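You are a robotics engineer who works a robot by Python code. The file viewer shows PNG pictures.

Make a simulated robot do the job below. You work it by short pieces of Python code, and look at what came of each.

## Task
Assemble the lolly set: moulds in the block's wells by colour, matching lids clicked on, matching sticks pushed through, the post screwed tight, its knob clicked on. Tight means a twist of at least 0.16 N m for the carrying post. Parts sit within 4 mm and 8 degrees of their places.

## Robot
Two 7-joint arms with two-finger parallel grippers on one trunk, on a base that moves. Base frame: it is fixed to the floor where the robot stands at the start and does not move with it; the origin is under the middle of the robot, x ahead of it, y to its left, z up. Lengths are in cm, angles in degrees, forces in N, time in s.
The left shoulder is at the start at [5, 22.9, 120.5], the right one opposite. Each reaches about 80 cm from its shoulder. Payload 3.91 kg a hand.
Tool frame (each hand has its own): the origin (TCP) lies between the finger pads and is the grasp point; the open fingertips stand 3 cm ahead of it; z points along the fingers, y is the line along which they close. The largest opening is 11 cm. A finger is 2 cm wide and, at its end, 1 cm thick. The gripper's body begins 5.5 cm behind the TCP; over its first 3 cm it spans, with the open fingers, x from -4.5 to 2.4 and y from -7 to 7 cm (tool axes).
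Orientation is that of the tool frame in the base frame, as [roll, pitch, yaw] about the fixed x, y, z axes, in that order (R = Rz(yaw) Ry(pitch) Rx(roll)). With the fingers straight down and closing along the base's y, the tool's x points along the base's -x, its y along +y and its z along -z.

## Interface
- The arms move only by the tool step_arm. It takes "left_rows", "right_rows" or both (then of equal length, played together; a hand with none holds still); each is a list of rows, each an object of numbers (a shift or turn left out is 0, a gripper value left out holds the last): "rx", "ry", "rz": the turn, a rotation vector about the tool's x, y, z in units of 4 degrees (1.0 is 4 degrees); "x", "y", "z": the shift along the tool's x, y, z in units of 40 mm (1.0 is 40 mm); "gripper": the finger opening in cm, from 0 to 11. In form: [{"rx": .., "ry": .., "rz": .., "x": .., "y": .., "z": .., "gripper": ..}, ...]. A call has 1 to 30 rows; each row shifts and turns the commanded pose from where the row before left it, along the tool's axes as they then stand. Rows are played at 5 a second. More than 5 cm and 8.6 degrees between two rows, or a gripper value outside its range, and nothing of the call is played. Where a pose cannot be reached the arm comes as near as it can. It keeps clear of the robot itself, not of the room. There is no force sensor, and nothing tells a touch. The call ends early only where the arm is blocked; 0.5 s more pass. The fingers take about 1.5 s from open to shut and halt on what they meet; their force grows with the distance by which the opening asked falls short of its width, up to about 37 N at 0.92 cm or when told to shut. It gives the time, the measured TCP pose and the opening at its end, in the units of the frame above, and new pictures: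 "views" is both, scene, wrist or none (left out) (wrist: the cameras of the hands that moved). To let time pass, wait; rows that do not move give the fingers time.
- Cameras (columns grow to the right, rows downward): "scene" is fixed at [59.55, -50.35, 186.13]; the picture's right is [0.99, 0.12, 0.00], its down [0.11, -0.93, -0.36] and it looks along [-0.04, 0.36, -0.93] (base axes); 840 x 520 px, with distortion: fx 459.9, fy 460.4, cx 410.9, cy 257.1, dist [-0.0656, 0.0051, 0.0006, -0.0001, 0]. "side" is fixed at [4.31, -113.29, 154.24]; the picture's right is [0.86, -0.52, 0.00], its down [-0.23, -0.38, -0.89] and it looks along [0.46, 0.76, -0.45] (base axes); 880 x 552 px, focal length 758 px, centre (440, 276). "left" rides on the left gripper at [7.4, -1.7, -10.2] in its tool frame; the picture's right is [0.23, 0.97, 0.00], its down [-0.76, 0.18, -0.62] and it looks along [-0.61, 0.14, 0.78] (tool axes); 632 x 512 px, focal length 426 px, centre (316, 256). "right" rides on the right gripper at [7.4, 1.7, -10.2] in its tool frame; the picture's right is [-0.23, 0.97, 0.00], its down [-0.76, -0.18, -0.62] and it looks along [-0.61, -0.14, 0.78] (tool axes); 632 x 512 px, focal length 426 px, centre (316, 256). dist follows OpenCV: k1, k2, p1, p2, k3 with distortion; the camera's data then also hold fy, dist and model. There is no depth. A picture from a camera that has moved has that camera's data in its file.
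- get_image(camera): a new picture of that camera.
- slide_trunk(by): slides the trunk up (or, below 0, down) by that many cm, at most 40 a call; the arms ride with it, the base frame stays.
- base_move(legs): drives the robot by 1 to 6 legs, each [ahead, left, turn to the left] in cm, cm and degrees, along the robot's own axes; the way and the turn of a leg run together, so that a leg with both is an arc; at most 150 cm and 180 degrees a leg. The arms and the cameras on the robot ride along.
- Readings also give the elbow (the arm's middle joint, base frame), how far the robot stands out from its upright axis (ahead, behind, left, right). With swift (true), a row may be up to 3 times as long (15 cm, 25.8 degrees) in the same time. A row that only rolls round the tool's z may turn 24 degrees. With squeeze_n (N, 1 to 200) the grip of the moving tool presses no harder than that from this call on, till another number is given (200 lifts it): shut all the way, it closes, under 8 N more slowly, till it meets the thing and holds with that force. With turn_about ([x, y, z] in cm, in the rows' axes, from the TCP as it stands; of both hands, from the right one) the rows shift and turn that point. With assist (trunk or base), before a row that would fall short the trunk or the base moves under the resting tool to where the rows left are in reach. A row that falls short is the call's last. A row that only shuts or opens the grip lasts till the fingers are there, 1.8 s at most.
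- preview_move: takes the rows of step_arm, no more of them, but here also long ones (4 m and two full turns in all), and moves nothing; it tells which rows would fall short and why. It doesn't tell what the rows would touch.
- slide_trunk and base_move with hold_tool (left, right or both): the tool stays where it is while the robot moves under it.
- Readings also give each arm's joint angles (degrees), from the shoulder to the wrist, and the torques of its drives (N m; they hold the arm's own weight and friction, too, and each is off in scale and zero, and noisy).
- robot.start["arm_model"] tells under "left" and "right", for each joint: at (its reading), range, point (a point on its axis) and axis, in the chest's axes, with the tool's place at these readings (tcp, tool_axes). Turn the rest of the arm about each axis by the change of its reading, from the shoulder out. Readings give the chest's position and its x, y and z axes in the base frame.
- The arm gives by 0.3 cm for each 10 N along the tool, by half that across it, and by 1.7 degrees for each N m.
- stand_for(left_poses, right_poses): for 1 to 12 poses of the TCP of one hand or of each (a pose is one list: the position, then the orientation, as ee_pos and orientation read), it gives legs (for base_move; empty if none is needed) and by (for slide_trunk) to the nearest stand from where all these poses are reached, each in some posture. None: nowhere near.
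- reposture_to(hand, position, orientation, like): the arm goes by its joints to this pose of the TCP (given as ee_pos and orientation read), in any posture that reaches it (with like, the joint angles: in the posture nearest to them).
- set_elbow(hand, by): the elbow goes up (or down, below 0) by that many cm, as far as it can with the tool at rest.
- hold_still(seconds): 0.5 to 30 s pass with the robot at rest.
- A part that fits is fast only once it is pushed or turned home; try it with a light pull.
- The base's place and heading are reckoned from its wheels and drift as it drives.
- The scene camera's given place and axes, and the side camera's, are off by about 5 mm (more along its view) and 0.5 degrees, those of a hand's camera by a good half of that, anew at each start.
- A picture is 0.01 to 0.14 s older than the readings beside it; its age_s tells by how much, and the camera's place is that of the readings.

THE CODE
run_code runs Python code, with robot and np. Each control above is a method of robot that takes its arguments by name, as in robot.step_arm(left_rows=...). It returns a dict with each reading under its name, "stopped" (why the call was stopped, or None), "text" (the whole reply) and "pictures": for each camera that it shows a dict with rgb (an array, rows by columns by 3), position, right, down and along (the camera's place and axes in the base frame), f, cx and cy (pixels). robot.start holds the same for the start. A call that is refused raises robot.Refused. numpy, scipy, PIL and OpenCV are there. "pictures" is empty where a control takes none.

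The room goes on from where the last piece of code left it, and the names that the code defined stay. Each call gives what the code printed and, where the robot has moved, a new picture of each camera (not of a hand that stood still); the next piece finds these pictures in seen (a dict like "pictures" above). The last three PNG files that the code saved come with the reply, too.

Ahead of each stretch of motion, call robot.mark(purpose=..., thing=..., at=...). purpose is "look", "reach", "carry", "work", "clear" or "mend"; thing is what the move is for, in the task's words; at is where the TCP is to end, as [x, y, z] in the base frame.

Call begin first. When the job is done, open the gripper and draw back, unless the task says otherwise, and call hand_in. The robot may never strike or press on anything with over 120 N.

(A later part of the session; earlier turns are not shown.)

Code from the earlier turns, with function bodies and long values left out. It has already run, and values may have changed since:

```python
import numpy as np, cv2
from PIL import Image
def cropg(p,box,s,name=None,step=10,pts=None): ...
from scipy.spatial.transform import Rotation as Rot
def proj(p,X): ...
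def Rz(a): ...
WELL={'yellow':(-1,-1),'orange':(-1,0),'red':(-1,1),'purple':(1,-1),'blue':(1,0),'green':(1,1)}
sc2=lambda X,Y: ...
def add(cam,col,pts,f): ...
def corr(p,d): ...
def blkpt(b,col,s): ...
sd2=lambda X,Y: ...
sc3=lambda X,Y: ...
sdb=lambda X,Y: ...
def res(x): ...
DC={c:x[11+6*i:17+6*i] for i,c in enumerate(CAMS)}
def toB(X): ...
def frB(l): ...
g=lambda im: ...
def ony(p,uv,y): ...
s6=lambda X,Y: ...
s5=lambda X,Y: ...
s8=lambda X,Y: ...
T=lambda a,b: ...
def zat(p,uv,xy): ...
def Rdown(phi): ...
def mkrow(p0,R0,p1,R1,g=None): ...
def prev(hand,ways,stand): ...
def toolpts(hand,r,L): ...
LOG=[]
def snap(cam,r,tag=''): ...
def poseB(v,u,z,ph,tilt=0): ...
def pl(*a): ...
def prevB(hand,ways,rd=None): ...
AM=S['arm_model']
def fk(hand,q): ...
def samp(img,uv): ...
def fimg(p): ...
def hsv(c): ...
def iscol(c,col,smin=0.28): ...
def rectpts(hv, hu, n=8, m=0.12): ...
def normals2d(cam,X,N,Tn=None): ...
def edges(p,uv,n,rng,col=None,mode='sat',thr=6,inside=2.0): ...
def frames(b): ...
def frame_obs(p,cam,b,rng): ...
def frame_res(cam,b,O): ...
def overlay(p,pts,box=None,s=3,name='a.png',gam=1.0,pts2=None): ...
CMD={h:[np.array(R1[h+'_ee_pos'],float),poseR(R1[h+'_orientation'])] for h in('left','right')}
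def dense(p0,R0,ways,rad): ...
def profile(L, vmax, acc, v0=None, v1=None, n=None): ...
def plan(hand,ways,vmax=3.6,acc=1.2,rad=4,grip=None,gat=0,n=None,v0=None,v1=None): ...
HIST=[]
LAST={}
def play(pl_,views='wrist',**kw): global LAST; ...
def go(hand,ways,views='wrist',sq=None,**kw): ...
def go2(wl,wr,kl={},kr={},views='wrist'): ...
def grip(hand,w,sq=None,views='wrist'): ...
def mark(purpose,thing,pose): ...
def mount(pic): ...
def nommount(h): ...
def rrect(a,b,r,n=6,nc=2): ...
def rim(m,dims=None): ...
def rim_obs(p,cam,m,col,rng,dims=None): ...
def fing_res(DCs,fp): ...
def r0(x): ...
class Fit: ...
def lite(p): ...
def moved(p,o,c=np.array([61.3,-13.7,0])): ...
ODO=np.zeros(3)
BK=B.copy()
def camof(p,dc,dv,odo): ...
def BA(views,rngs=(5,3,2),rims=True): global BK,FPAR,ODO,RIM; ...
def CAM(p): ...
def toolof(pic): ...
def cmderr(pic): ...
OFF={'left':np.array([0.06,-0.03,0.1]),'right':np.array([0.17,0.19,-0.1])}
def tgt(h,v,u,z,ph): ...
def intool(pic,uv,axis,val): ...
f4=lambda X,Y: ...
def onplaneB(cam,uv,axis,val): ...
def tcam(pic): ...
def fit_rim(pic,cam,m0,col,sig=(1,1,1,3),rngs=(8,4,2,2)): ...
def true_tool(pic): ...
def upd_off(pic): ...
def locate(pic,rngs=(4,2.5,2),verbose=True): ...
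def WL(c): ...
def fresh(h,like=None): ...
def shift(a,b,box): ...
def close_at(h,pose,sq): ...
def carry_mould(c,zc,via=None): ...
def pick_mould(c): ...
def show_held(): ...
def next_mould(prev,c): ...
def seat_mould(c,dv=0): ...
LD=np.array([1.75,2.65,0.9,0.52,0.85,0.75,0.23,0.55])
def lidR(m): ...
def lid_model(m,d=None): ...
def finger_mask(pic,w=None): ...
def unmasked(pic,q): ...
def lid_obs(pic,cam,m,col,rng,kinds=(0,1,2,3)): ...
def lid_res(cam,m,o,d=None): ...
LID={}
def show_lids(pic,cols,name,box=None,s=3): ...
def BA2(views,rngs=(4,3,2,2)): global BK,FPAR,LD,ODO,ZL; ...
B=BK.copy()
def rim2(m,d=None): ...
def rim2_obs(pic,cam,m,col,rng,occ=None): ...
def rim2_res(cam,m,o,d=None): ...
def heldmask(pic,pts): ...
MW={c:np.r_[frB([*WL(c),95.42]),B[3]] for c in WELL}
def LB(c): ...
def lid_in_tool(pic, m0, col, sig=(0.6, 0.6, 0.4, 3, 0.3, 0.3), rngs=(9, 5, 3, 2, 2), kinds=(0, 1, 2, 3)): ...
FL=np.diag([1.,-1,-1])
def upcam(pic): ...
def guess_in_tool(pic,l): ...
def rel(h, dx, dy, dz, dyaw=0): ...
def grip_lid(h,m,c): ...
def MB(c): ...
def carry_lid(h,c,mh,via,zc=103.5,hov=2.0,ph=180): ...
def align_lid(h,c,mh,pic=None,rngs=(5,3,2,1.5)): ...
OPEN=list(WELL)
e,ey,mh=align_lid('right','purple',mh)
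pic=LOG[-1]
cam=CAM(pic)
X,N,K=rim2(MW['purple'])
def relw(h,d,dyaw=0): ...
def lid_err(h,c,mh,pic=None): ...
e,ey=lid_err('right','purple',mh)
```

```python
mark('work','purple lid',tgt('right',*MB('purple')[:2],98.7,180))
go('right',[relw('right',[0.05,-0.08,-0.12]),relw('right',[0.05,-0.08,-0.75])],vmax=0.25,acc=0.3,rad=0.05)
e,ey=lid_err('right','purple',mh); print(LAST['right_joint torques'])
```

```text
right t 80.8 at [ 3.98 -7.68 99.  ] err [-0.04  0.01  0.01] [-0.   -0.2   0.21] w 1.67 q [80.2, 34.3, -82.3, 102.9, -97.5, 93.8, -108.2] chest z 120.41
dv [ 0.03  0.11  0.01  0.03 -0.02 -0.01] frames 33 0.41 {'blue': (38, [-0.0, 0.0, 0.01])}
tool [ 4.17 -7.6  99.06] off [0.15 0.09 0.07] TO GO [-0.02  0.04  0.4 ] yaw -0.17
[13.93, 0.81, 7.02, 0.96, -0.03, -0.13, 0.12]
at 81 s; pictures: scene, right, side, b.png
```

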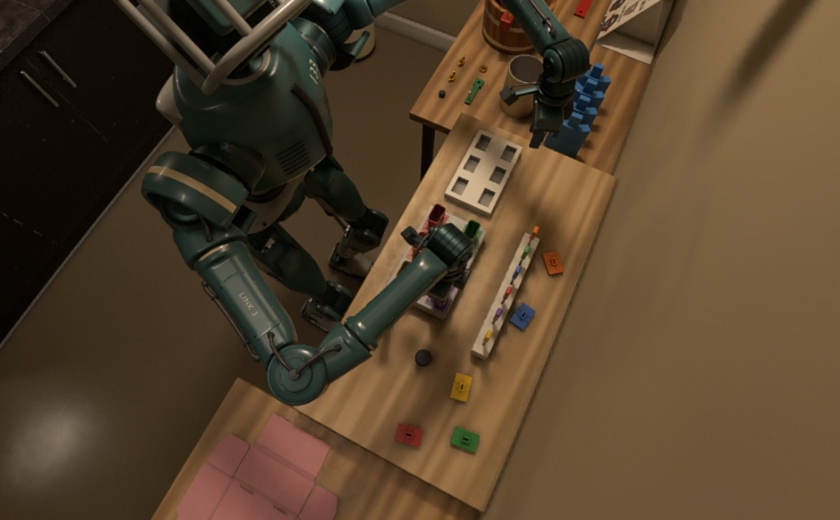

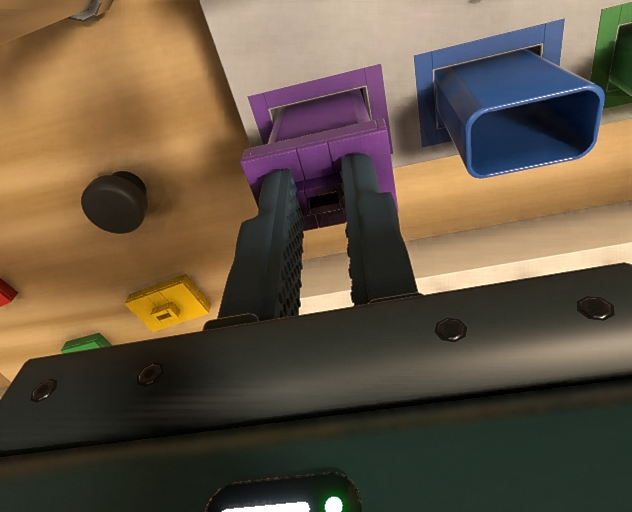

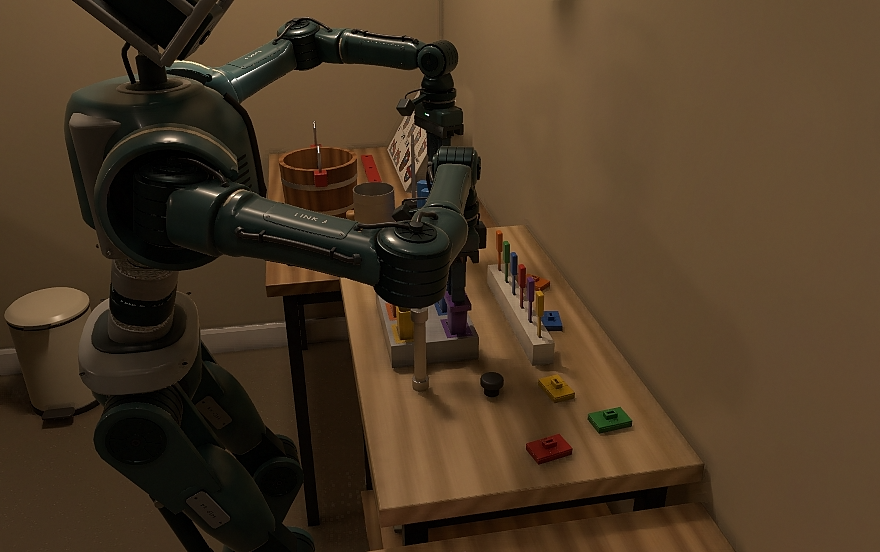

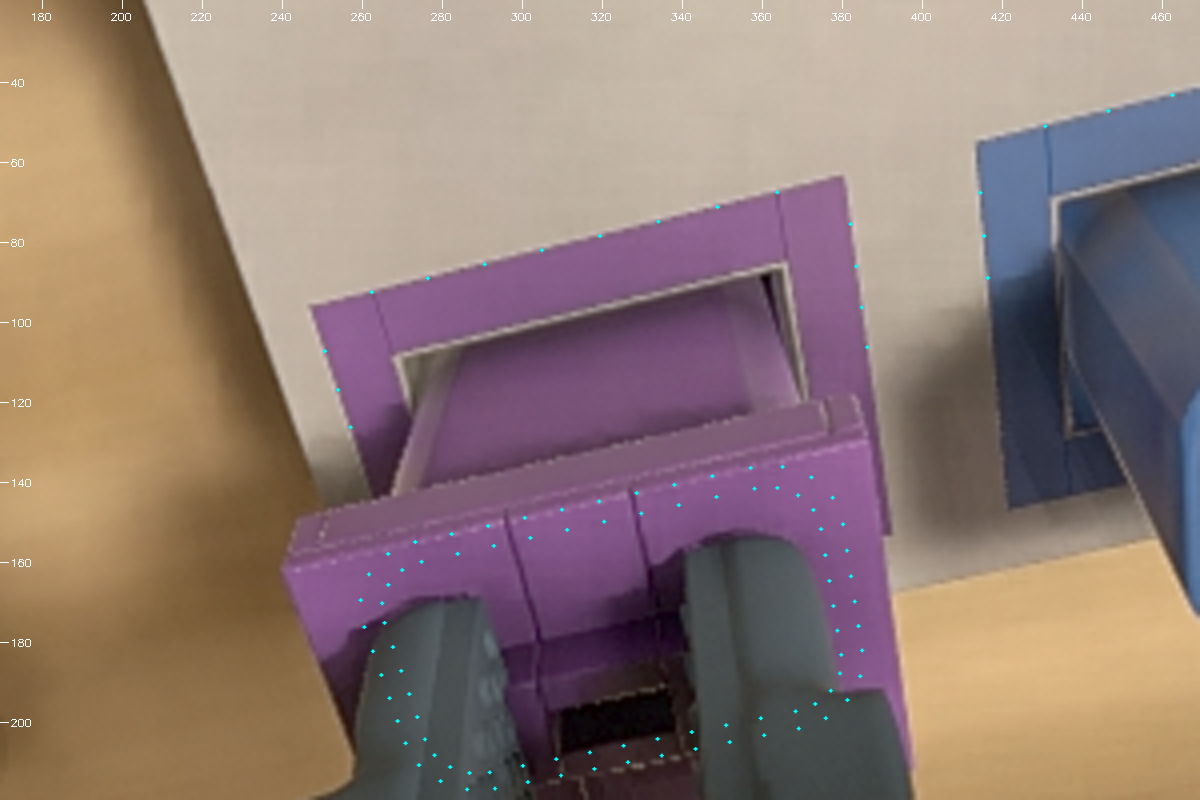

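```python
go('right',[relw('right',[0,0,-1.1])],vmax=0.3,acc=0.3)
e,ey=lid_err('right','purple',mh); print(LAST['right_joint torques'])
m2=lid_in_tool(LOG[-1],mh,'purple',sig=(.3,.3,.2,2,1,1),rngs=(3,2,2),kinds=(0,1,3))
```

```text
right t 82.0 at [ 4.09 -7.53 98.77] err [0.06 0.16 0.88] [ 0.1  -0.3   0.31] w 1.67 q [79.9, 34.2, -82.4, 102.8, -97.9, 93.5, -108.2] chest z 120.47
dv [ 0.09  0.14 -0.03  0.04 -0.05  0.01] frames 35 0.33 {'blue': (39, [-0.01, -0.0, 0.0])}
tool [ 4.09 -7.53 98.83] off [0.07 0.16 0.93] TO GO [ 0.05 -0.03  0.64] yaw -0.22
[8.13, 1.17, 2.54, -0.25, -0.31, -0.57, 0.06]
lid in hand [-0.08 -0.03 -3.06  0.13 -0.67 -0.76] sd [0.02 0.01 0.04 0.35 0.63 0.51] n 43 rms 0.95
at 82 s; pictures: scene, side, b.png, a.png
```

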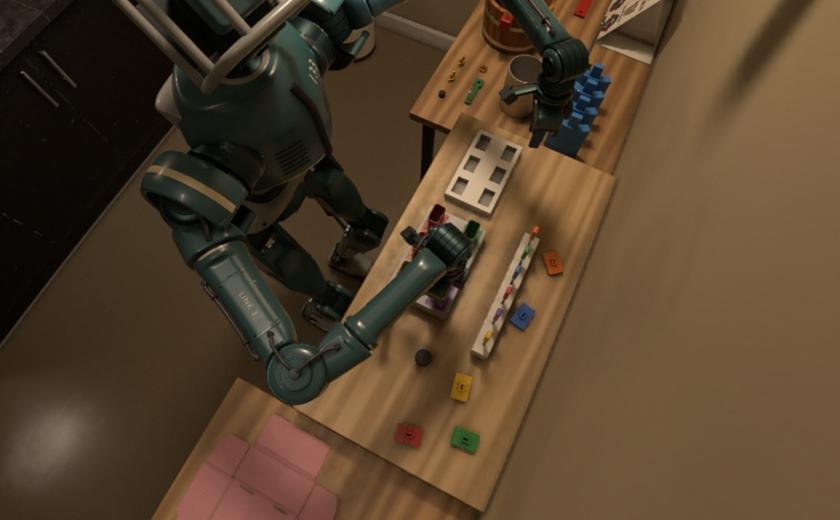

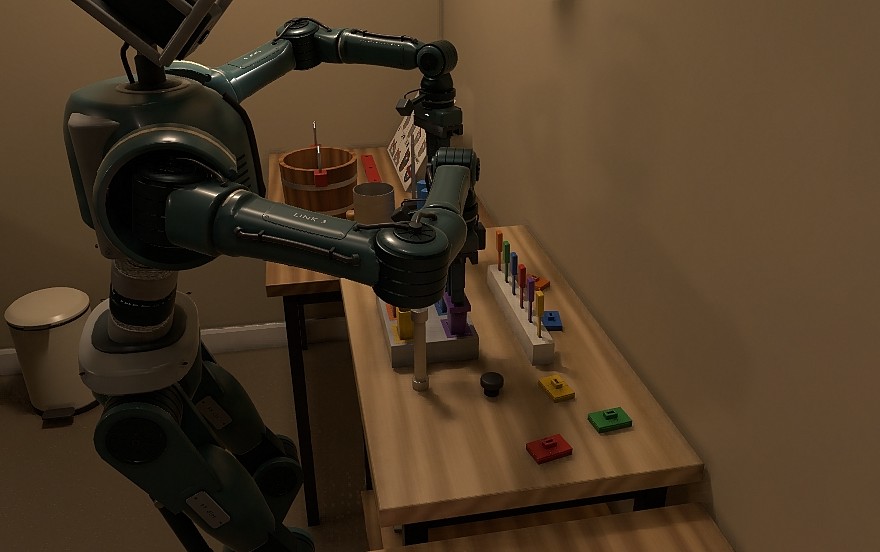

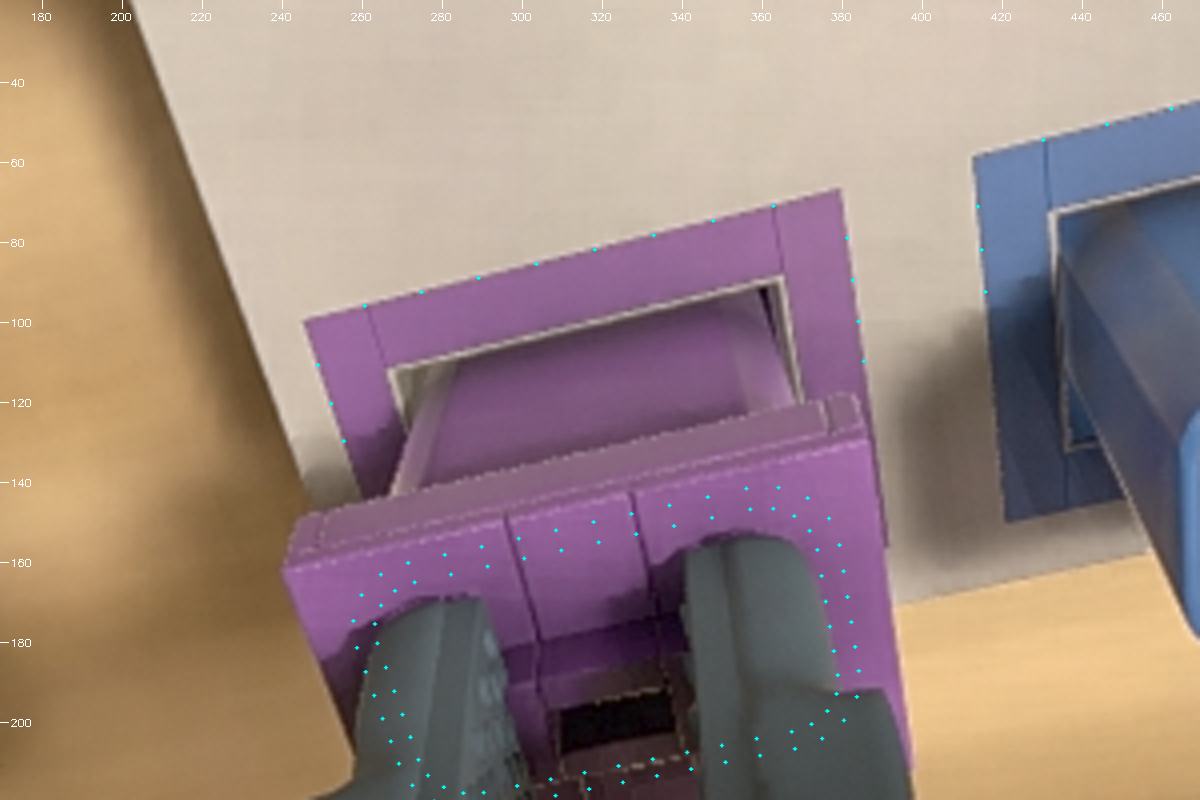

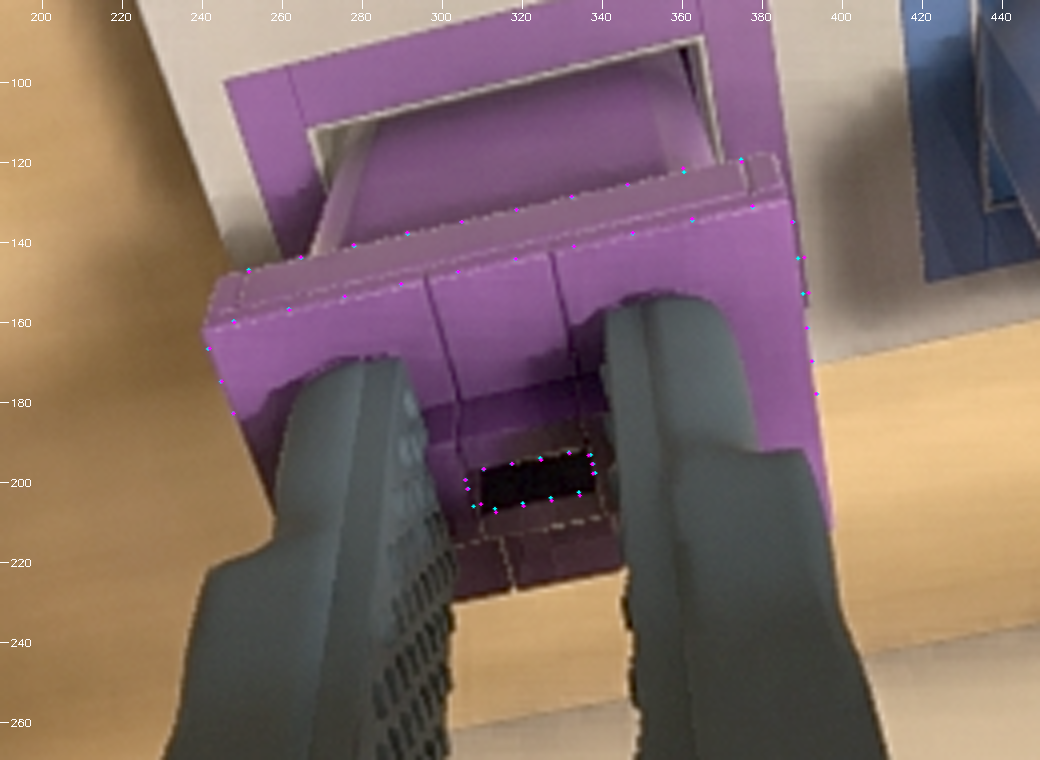

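```python
def force(h,q,dt):
    p,R,pts=fk(h,q); m=AM[h]; J=[]
    for i in range(7):
        q2=list(q);q2[i]+=0.01; p2,R2,_=fk(h,q2); J.append(np.r_[(p2-p)/100,Rot.from_matrix(R2@R.T).as_rotvec()]/np.radians(0.01))
    J=np.array(J); return -np.linalg.lstsq(J[:,:3],np.array(dt),rcond=None)[0]
print('force',force('right',HIST[-1][7],np.array(HIST[-1][6])-HIST[-2][6]))
ppress=LOG[-1]
go('right',[relw('right',[0,0,1.25])],vmax=0.4,acc=0.3)
e,ey=lid_err('right','purple',mh); print(LAST['right_joint torques'],force('right',HIST[-1][7],np.array(HIST[-1][6])-HIST[-3][6]))
ims=[cropg(g(p['rgb']),(240,85,400,165),7,None,10) for p in (LOG[-3],ppress,LOG[-1])]
Image.fromarray(np.vstack(ims)).save('a.png')
```

```text
force [-2.61 -0.77 15.95]
right t 83.1 at [ 4.15 -7.59 99.19] err [0.13 0.1  0.05] [0.   0.1  0.31] w 1.67 q [80.3, 34.2, -82.1, 102.7, -97.2, 94.1, -108.3] chest z 120.38
dv [-0.01 -0.03  0.05  0.01 -0.    0.02] frames 34 0.32 {'blue': (39, [-0.0, -0.0, 0.0])}
tool [ 4.16 -7.57 99.19] off [0.14 0.12 0.05] TO GO [0.   0.   0.27] yaw -0.21
[15.33, 0.18, 7.32, 0.51, -0.25, -0.18, 0.11] [-1.97 -1.15 -1.39]
at 83 s; pictures: scene, right, side, b.png, a.png
```

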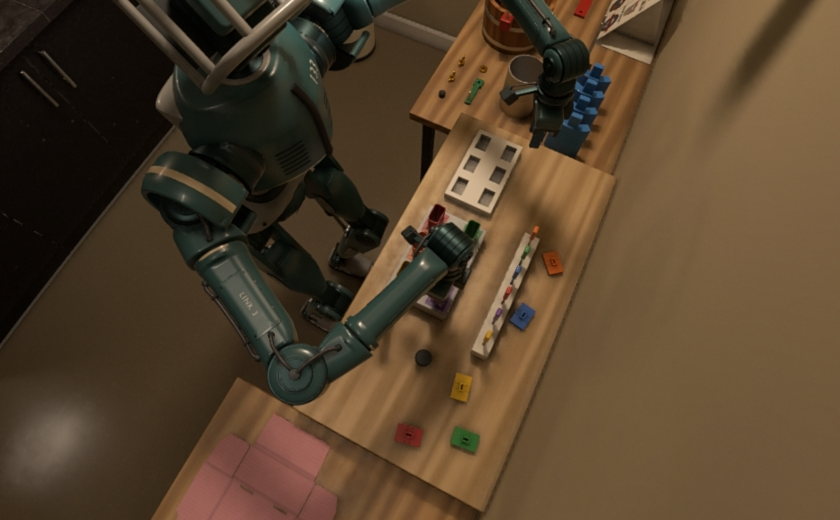

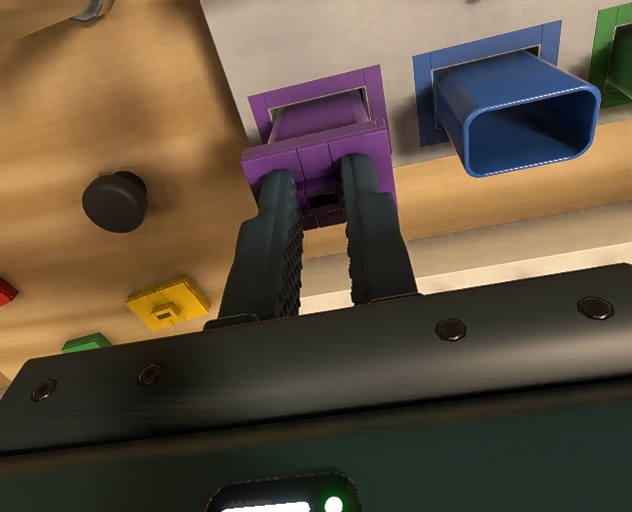

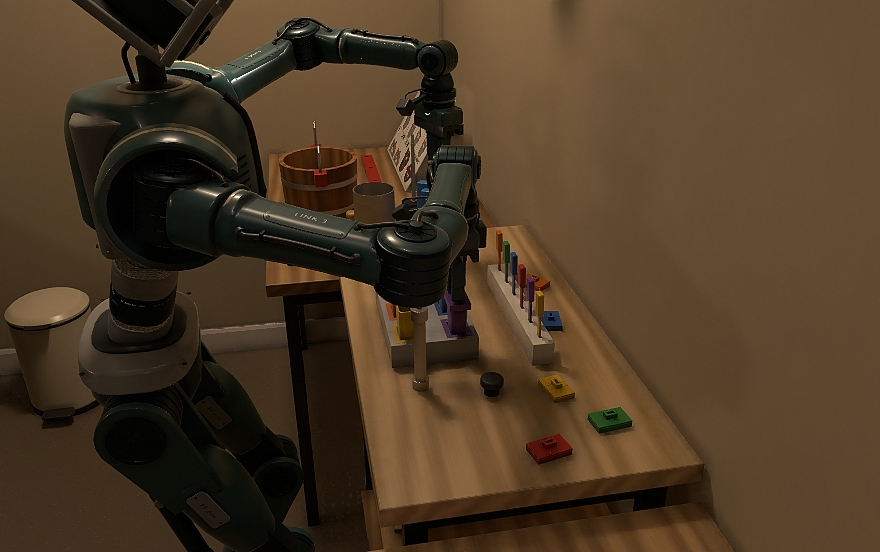

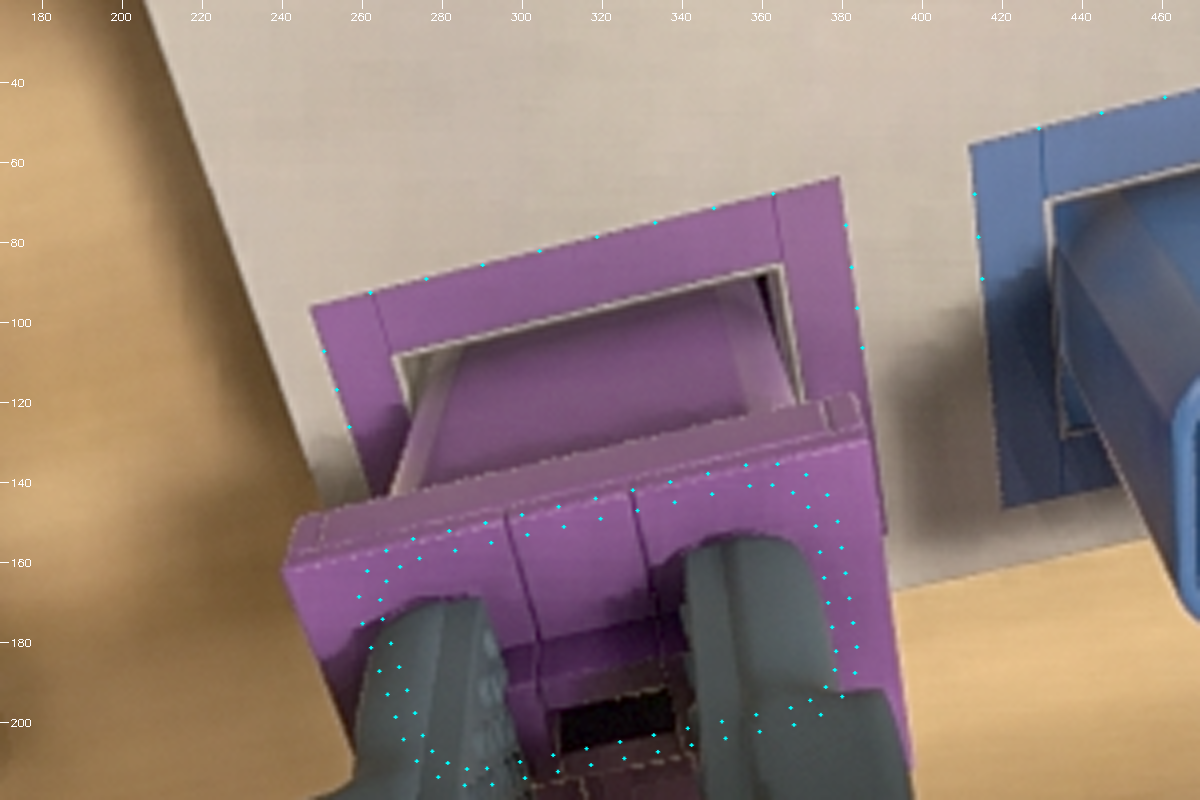

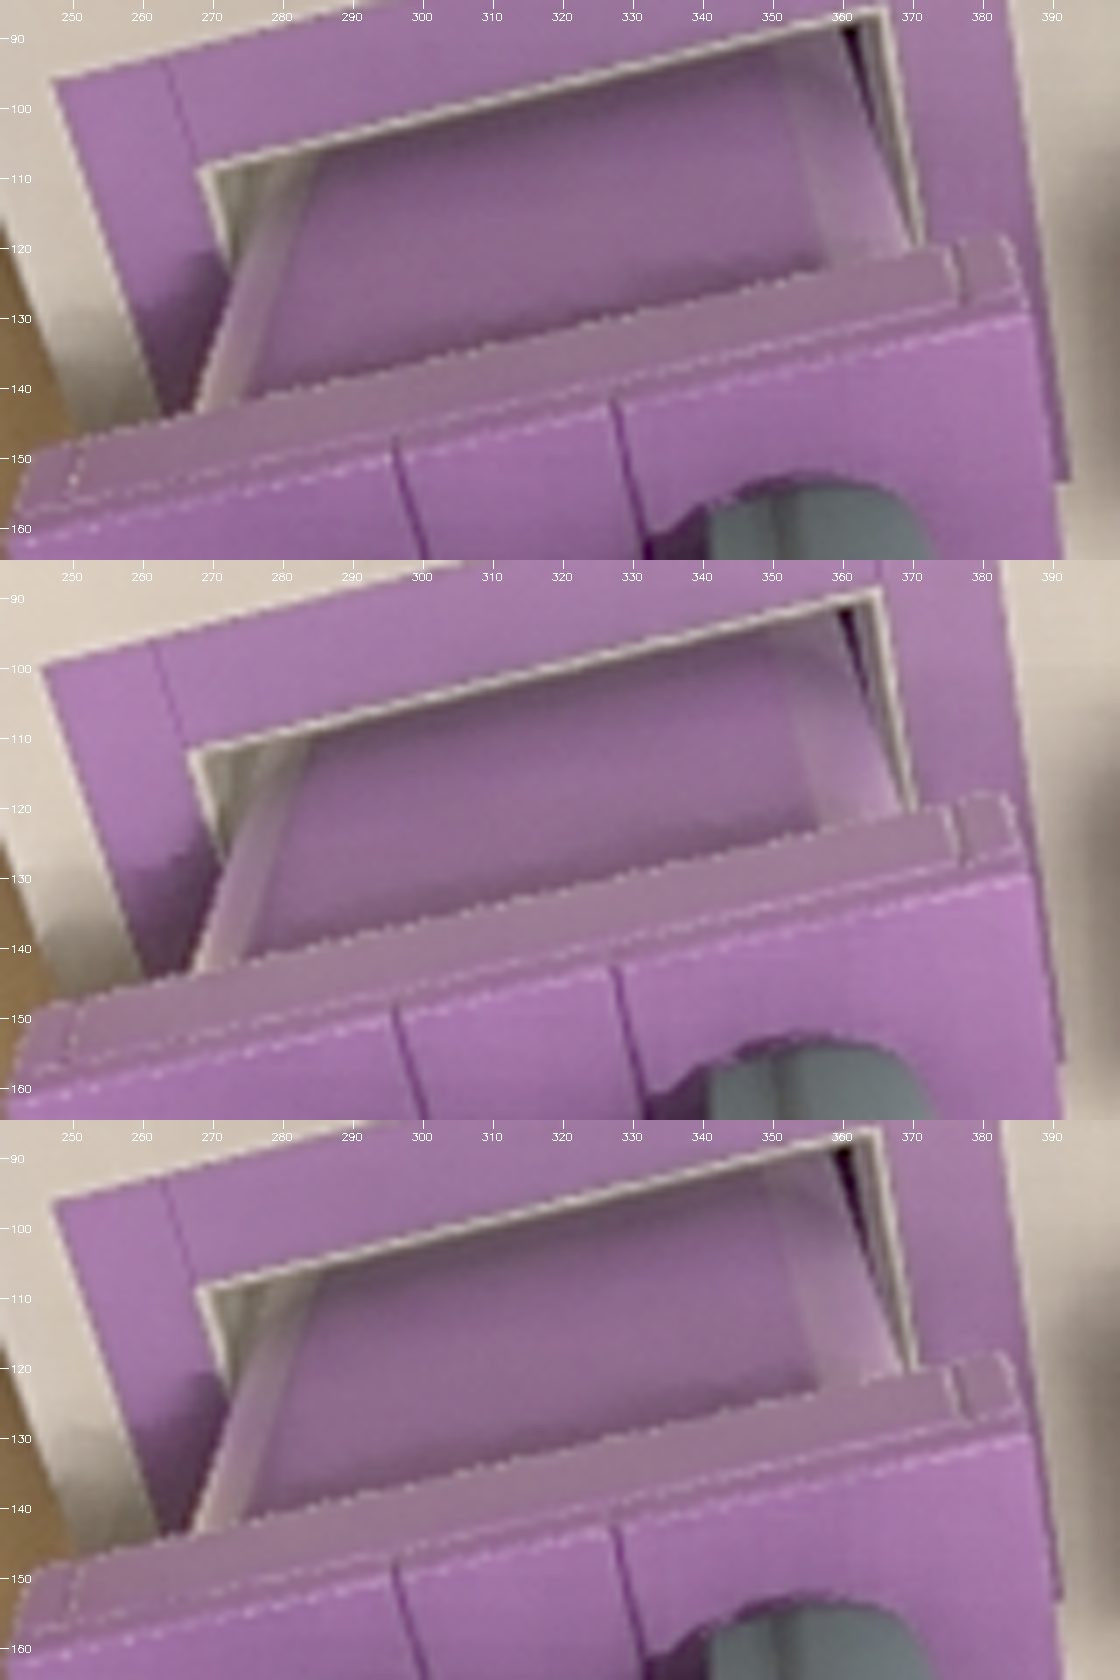

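```python
go('right',[relw('right',[0,0,1.45])],vmax=0.5,acc=0.3)
e,ey=lid_err('right','purple',mh)
ims=[cropg(g(p['rgb']),(240,70,400,165),7,None,10) for p in (ppress,LOG[-1])]
Image.fromarray(np.vstack(ims)).save('a.png')
sp=robot.get_image(camera='side')['pictures']['side']; cropg(g(sp['rgb']),(430,270,490,345),12,'c.png')
```

```text
right t 84.2 at [  4.11  -7.55 100.55] err [ 0.08  0.14 -0.04] [ 0.1  -0.3   0.31] w 1.67 q [81.7, 34.3, -81.2, 103.1, -95.9, 95.4, -107.9] chest z 120.39
dv [ 0.02  0.03 -0.02  0.02 -0.03  0.03] frames 37 0.41 {'blue': (37, [0.0, -0.0, 0.0])}
tool [  4.17  -7.62 100.65] off [0.15 0.07 0.06] TO GO [-0.02  0.05 -1.19] yaw -0.11
at 84 s; pictures: scene, right, side, b.png, a.png, c.png
```

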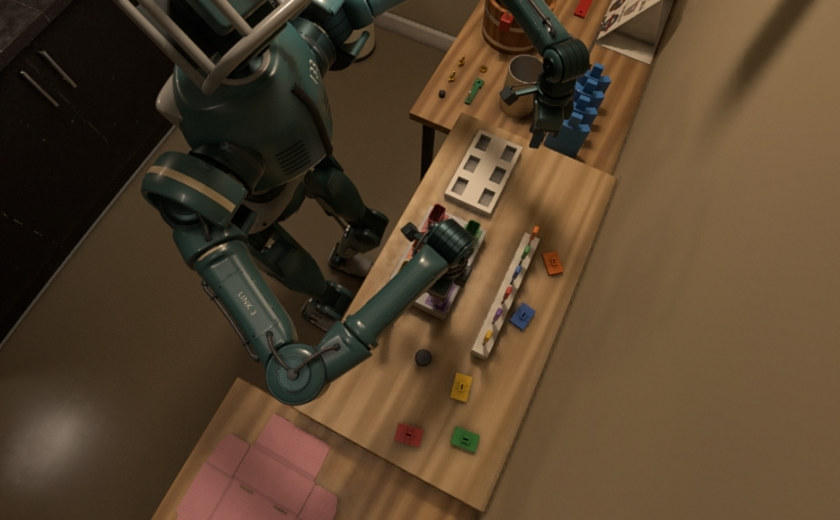

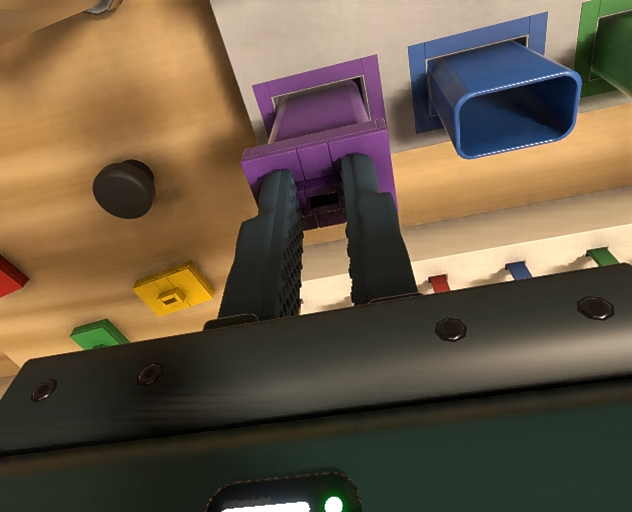

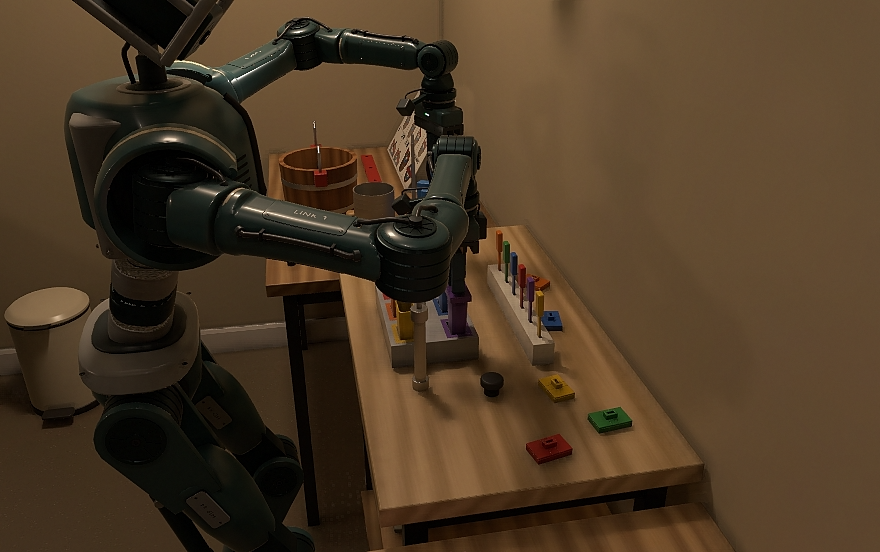

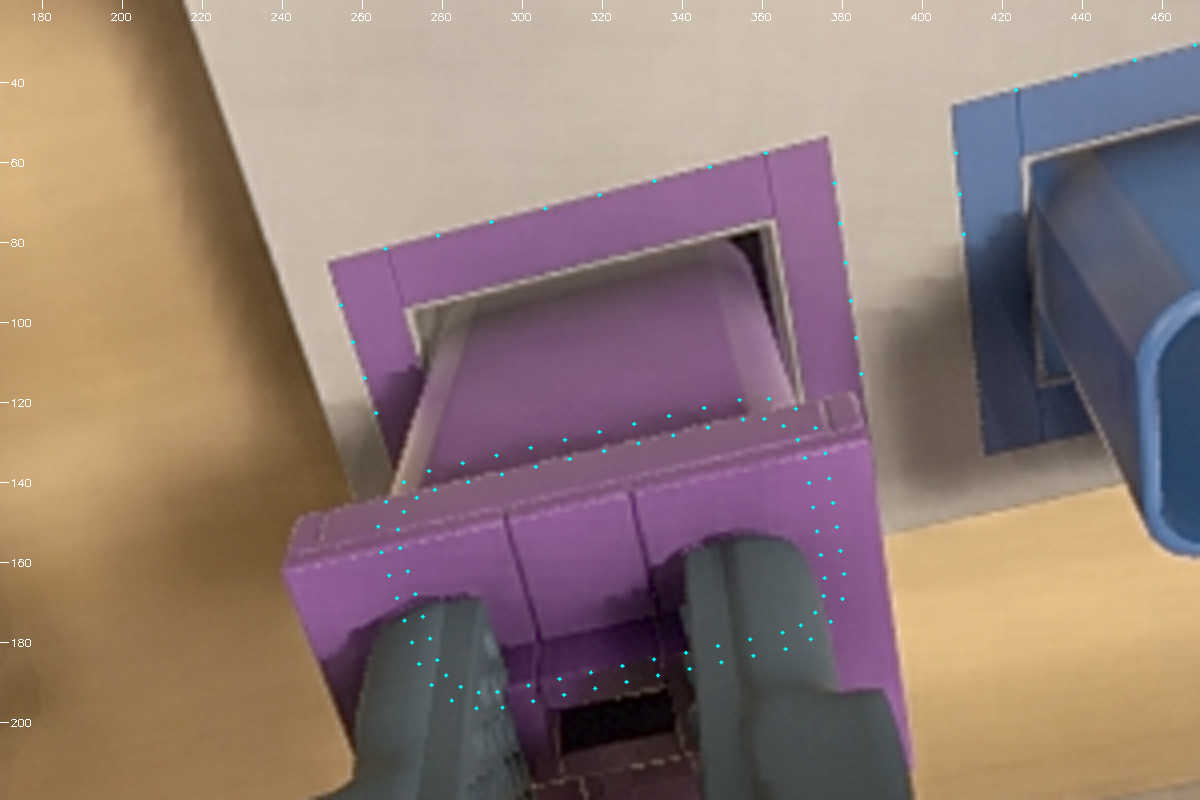

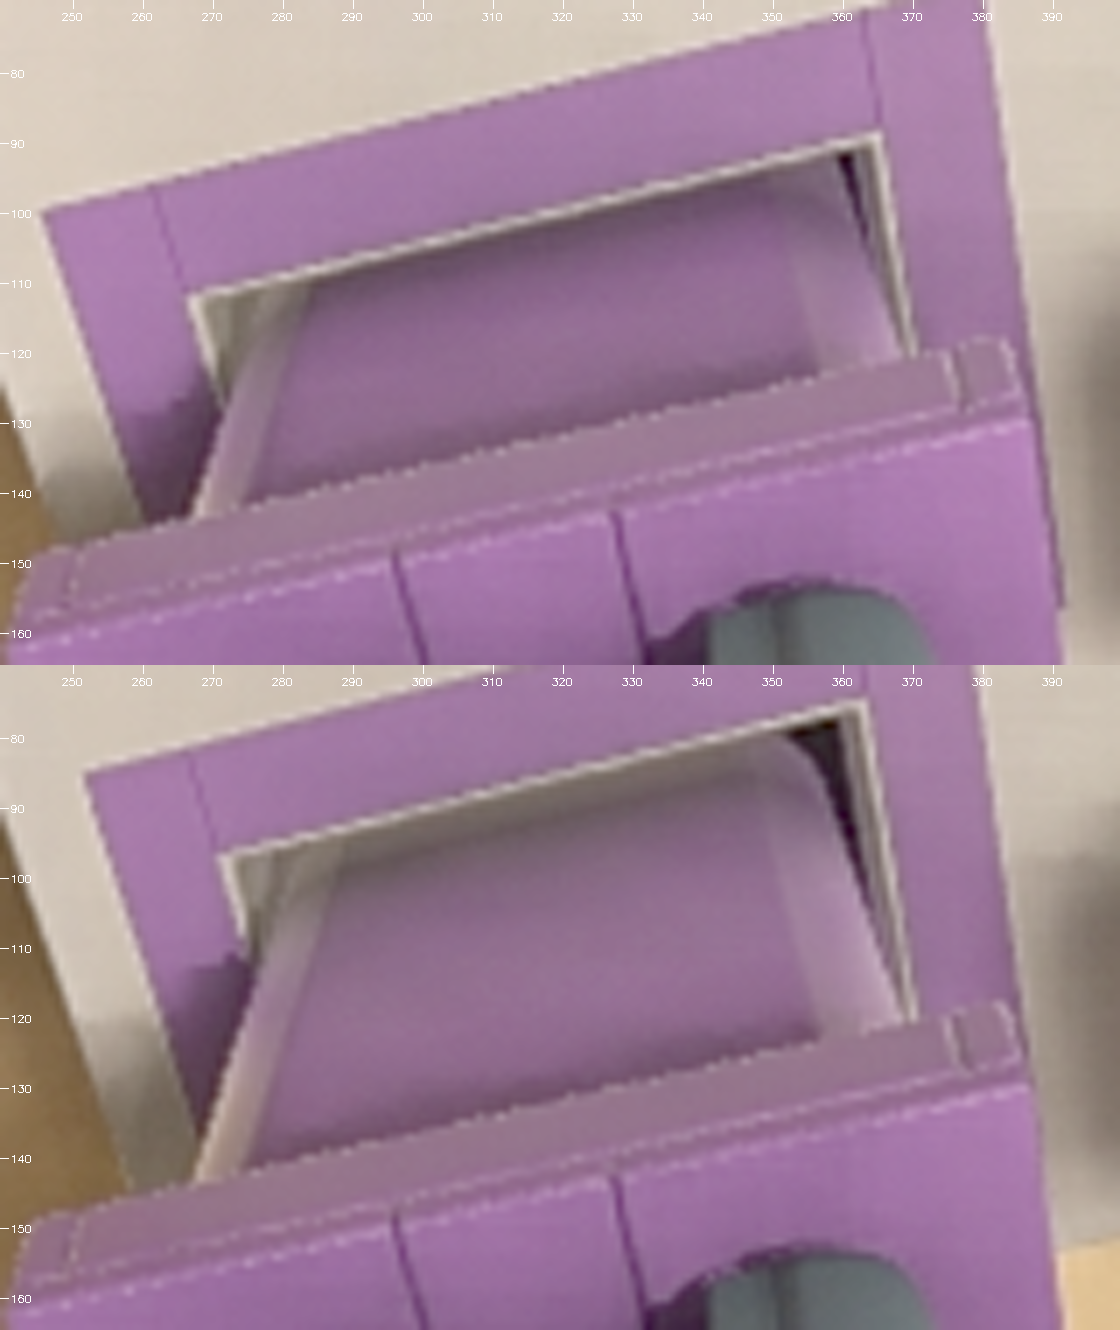

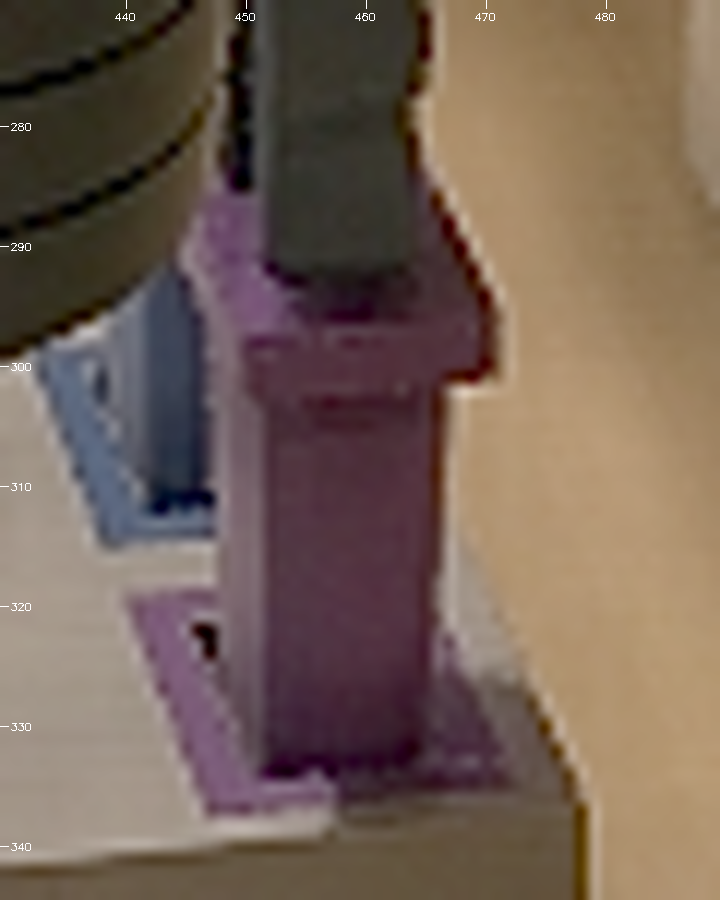

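```python
go('right',[relw('right',[0.02,0.08,-1.95])],vmax=0.6,acc=0.35)
e,ey=lid_err('right','purple',mh)
OPEN.remove('purple')
def to_lid(h,prev,c,via,zc=103):
    w0=CMD[h][0].copy(); w0[2]=zc
    if prev:
        mark('clear',prev+' lid',(w0,)); grip(h,2.8,views='none')
    v,u,z,ph=LB(c); w=tgt(h,v,u,z+3.02+0.5,ph)
    ways=([(w0,CMD[h][1])] if prev else [])+[tgt(h,*x) for x in via]+[tgt(h,v,u,z+3.02+7,ph),w]
    a=plan(h,ways,vmax=3.4,acc=1.0,rad=3.5); t=robot.preview_move(**{h+'_rows':a[0]})['text']; assert t.startswith('every'),t
    mark('reach',c+' lid',w); play({h:a})
    pic=LOG[-1]; m0=guess_in_tool(pic,LID[c]); print('guess',m0); return lid_in_tool(pic,m0,c)
OFF['right']=np.array([0.17,0.13,0.0])
m=to_lid('right','purple','red',[(8,-24,103,128)])
```

```text
right t 85.6 at [ 4.04 -7.49 98.78] err [-0.    0.12  0.14] [0.   0.2  0.31] w 1.67 q [80.0, 33.8, -82.3, 102.3, -97.5, 93.8, -108.3] chest z 120.39
dv [ 0.11 -0.04  0.06 -0.   -0.03 -0.01] frames 35 0.37 {'blue': (38, [-0.01, 0.0, 0.01])}
tool [ 4.16 -7.43 98.87] off [0.12 0.19 0.23] TO GO [ 0.01 -0.13  0.6 ] yaw -0.28
right t 86.3 at [ 4.25 -7.37 98.59] err [ 0.21  0.24 -0.05] [ 0.2  -0.3   0.01] w 2.78 q [79.9, 34.0, -82.4, 102.7, -98.0, 93.4, -107.9] chest z 120.39
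right t 90.3 at [ 11.19 -35.81  90.81] err [0.27 0.07 0.11] [0.17 0.14 0.01] w 2.78 q [69.3, 60.2, -79.8, 80.8, -98.7, 80.7, -78.0] chest z 120.66
guess [-0.03 -0.11 -3.62  0.11  0.    0.  ]
lid in hand [-0.02 -0.09 -3.68  0.   -0.01  0.21] sd [0.01 0.01 0.03 0.23 0.29 0.22] n 64 rms 0.61
at 90 s; pictures: scene, right, side, b.png, a.png
```

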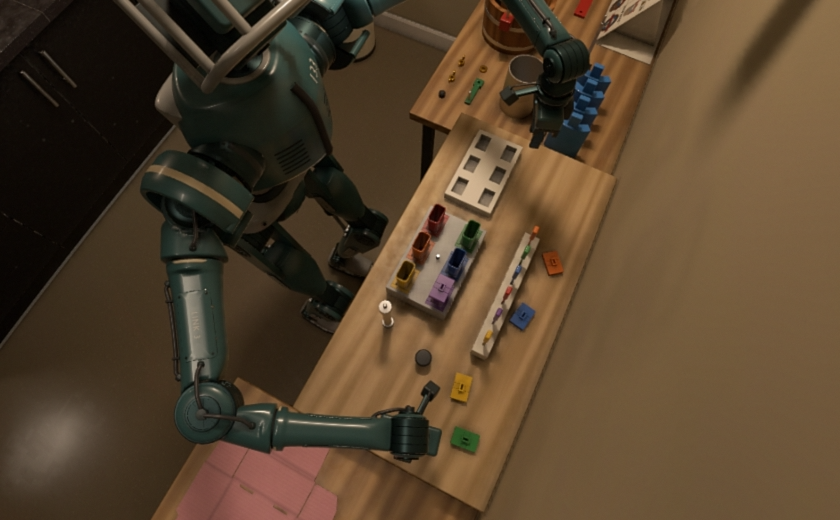

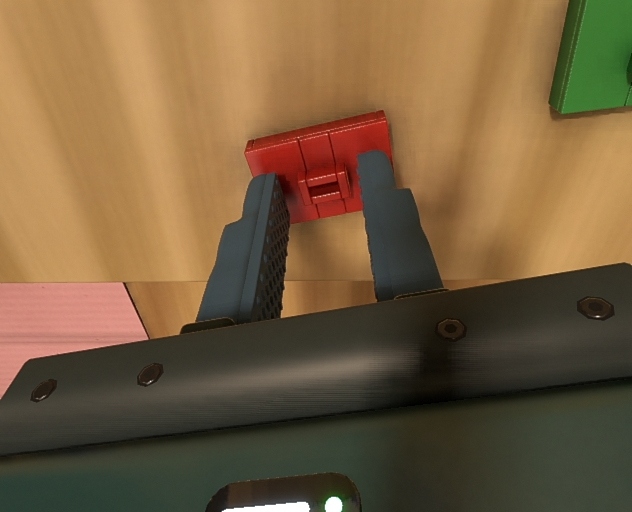

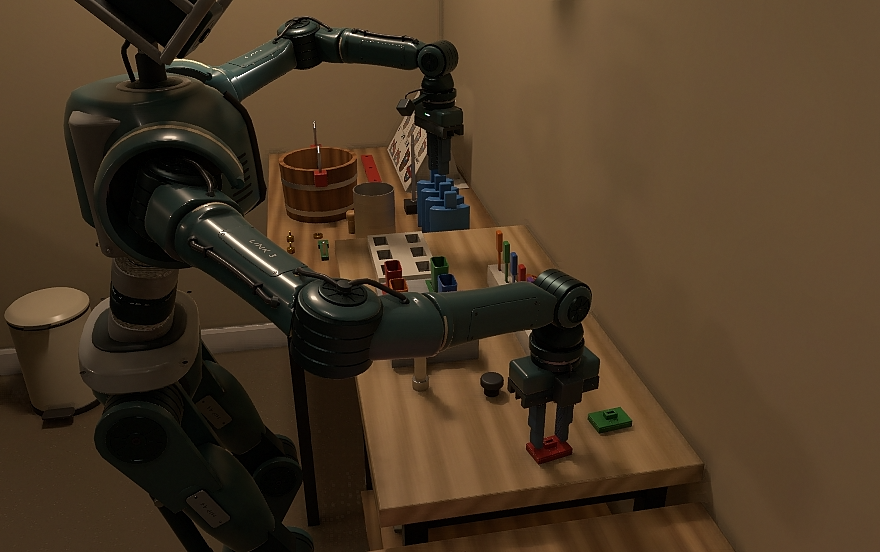

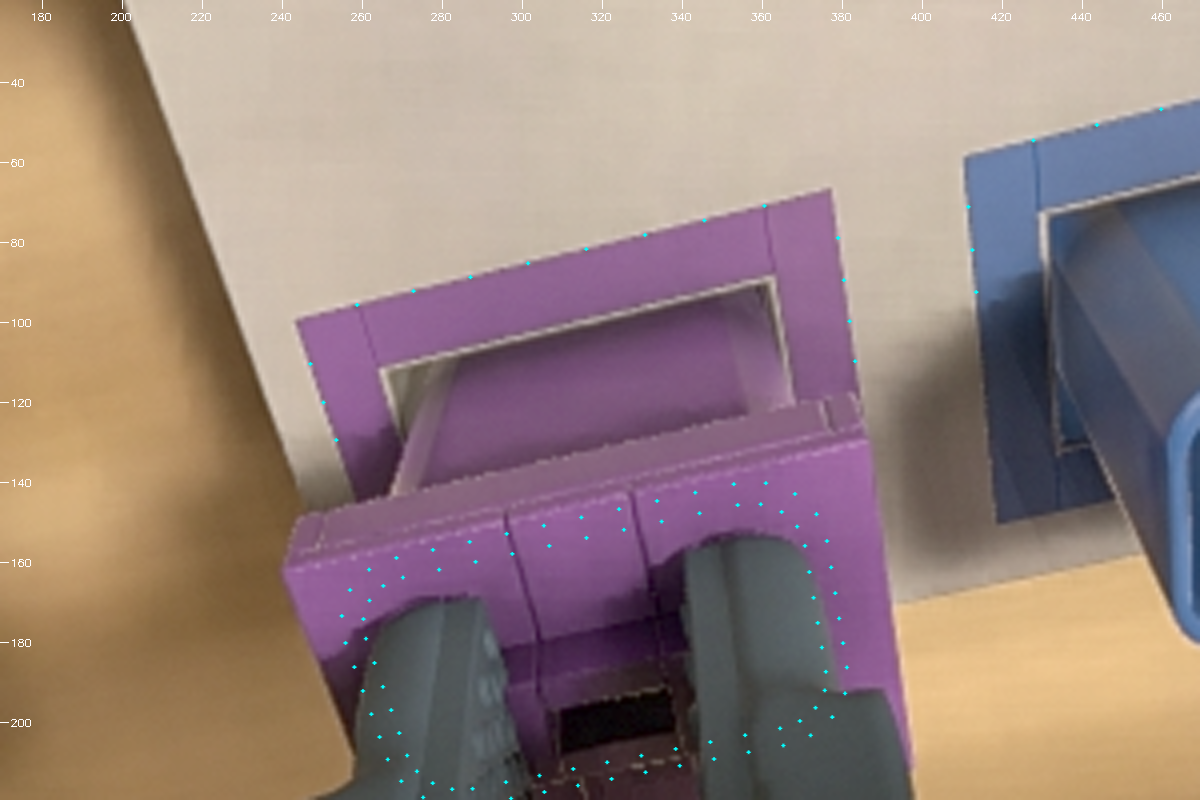

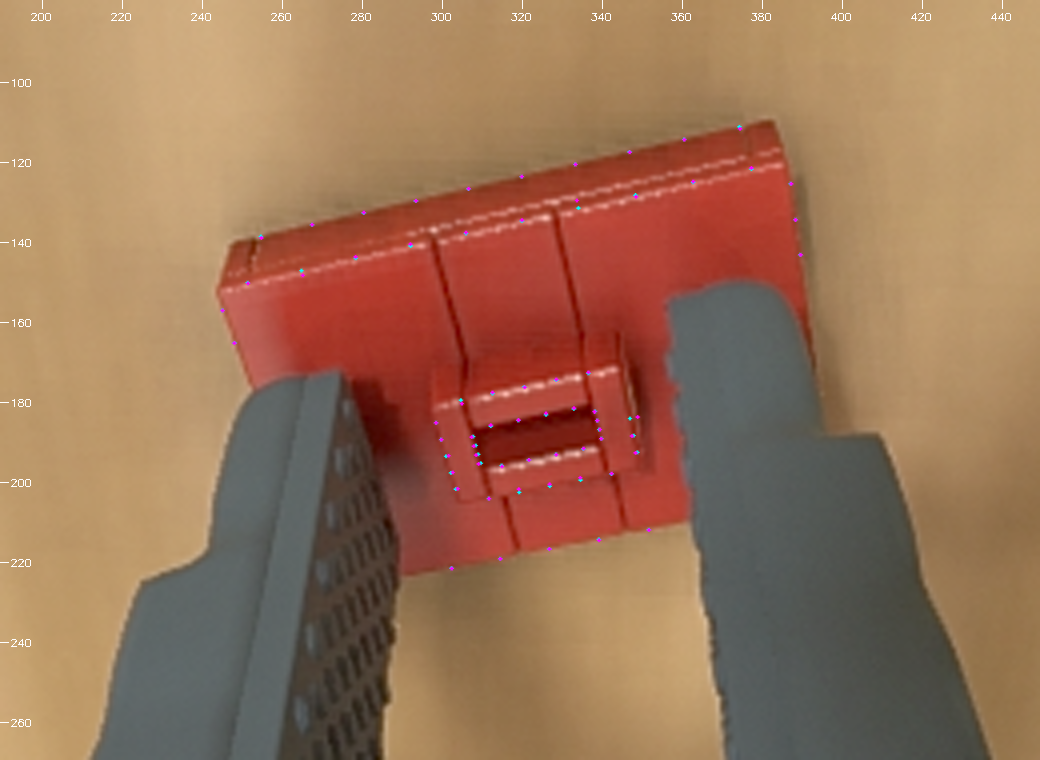

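```python
mh=grip_lid('right',m,'red')
assert 1.3<LAST['right_width']<1.9 and abs(mh[2]+3.08)<0.15
mh[4:]=0
carry_lid('right','red',mh,[(7,-20,103.5,140)],hov=1.9)
e,ey=lid_err('right','red',mh)
```

```text
right t 90.9 at [ 11.17 -35.76  90.17] err [0.16 0.13 0.06] [0.08 0.12 0.01] w 1.64 q [68.7, 59.8, -79.9, 80.1, -98.9, 80.0, -78.2] chest z 120.66
lid in hand [-0.01 -0.02 -3.05  0.08 -0.02  0.14] sd [0.01 0.01 0.03 0.22 0.29 0.23] n 48 rms 0.42
right t 96.0 at [ -4.26   7.42 101.39] err [0.08 0.07 0.05] [ 0.2  -0.1  -0.12] w 1.64 q [84.2, 9.6, -83.7, 101.0, -94.8, 96.1, -84.8] chest z 120.03
dv [-0.05  0.21  0.05  0.05 -0.01  0.08] frames 51 0.28 {'yellow': (26, [-0.0, 0.05, -0.01]), 'orange': (44, [-0.02, 0.0, 0.02])}
tool [ -4.12   7.36 101.43] off [0.22 0.01 0.1 ] TO GO [-0.06  0.1  -2.  ] yaw 1.1
at 96 s; pictures: scene, right, side, a.png, b.png
```

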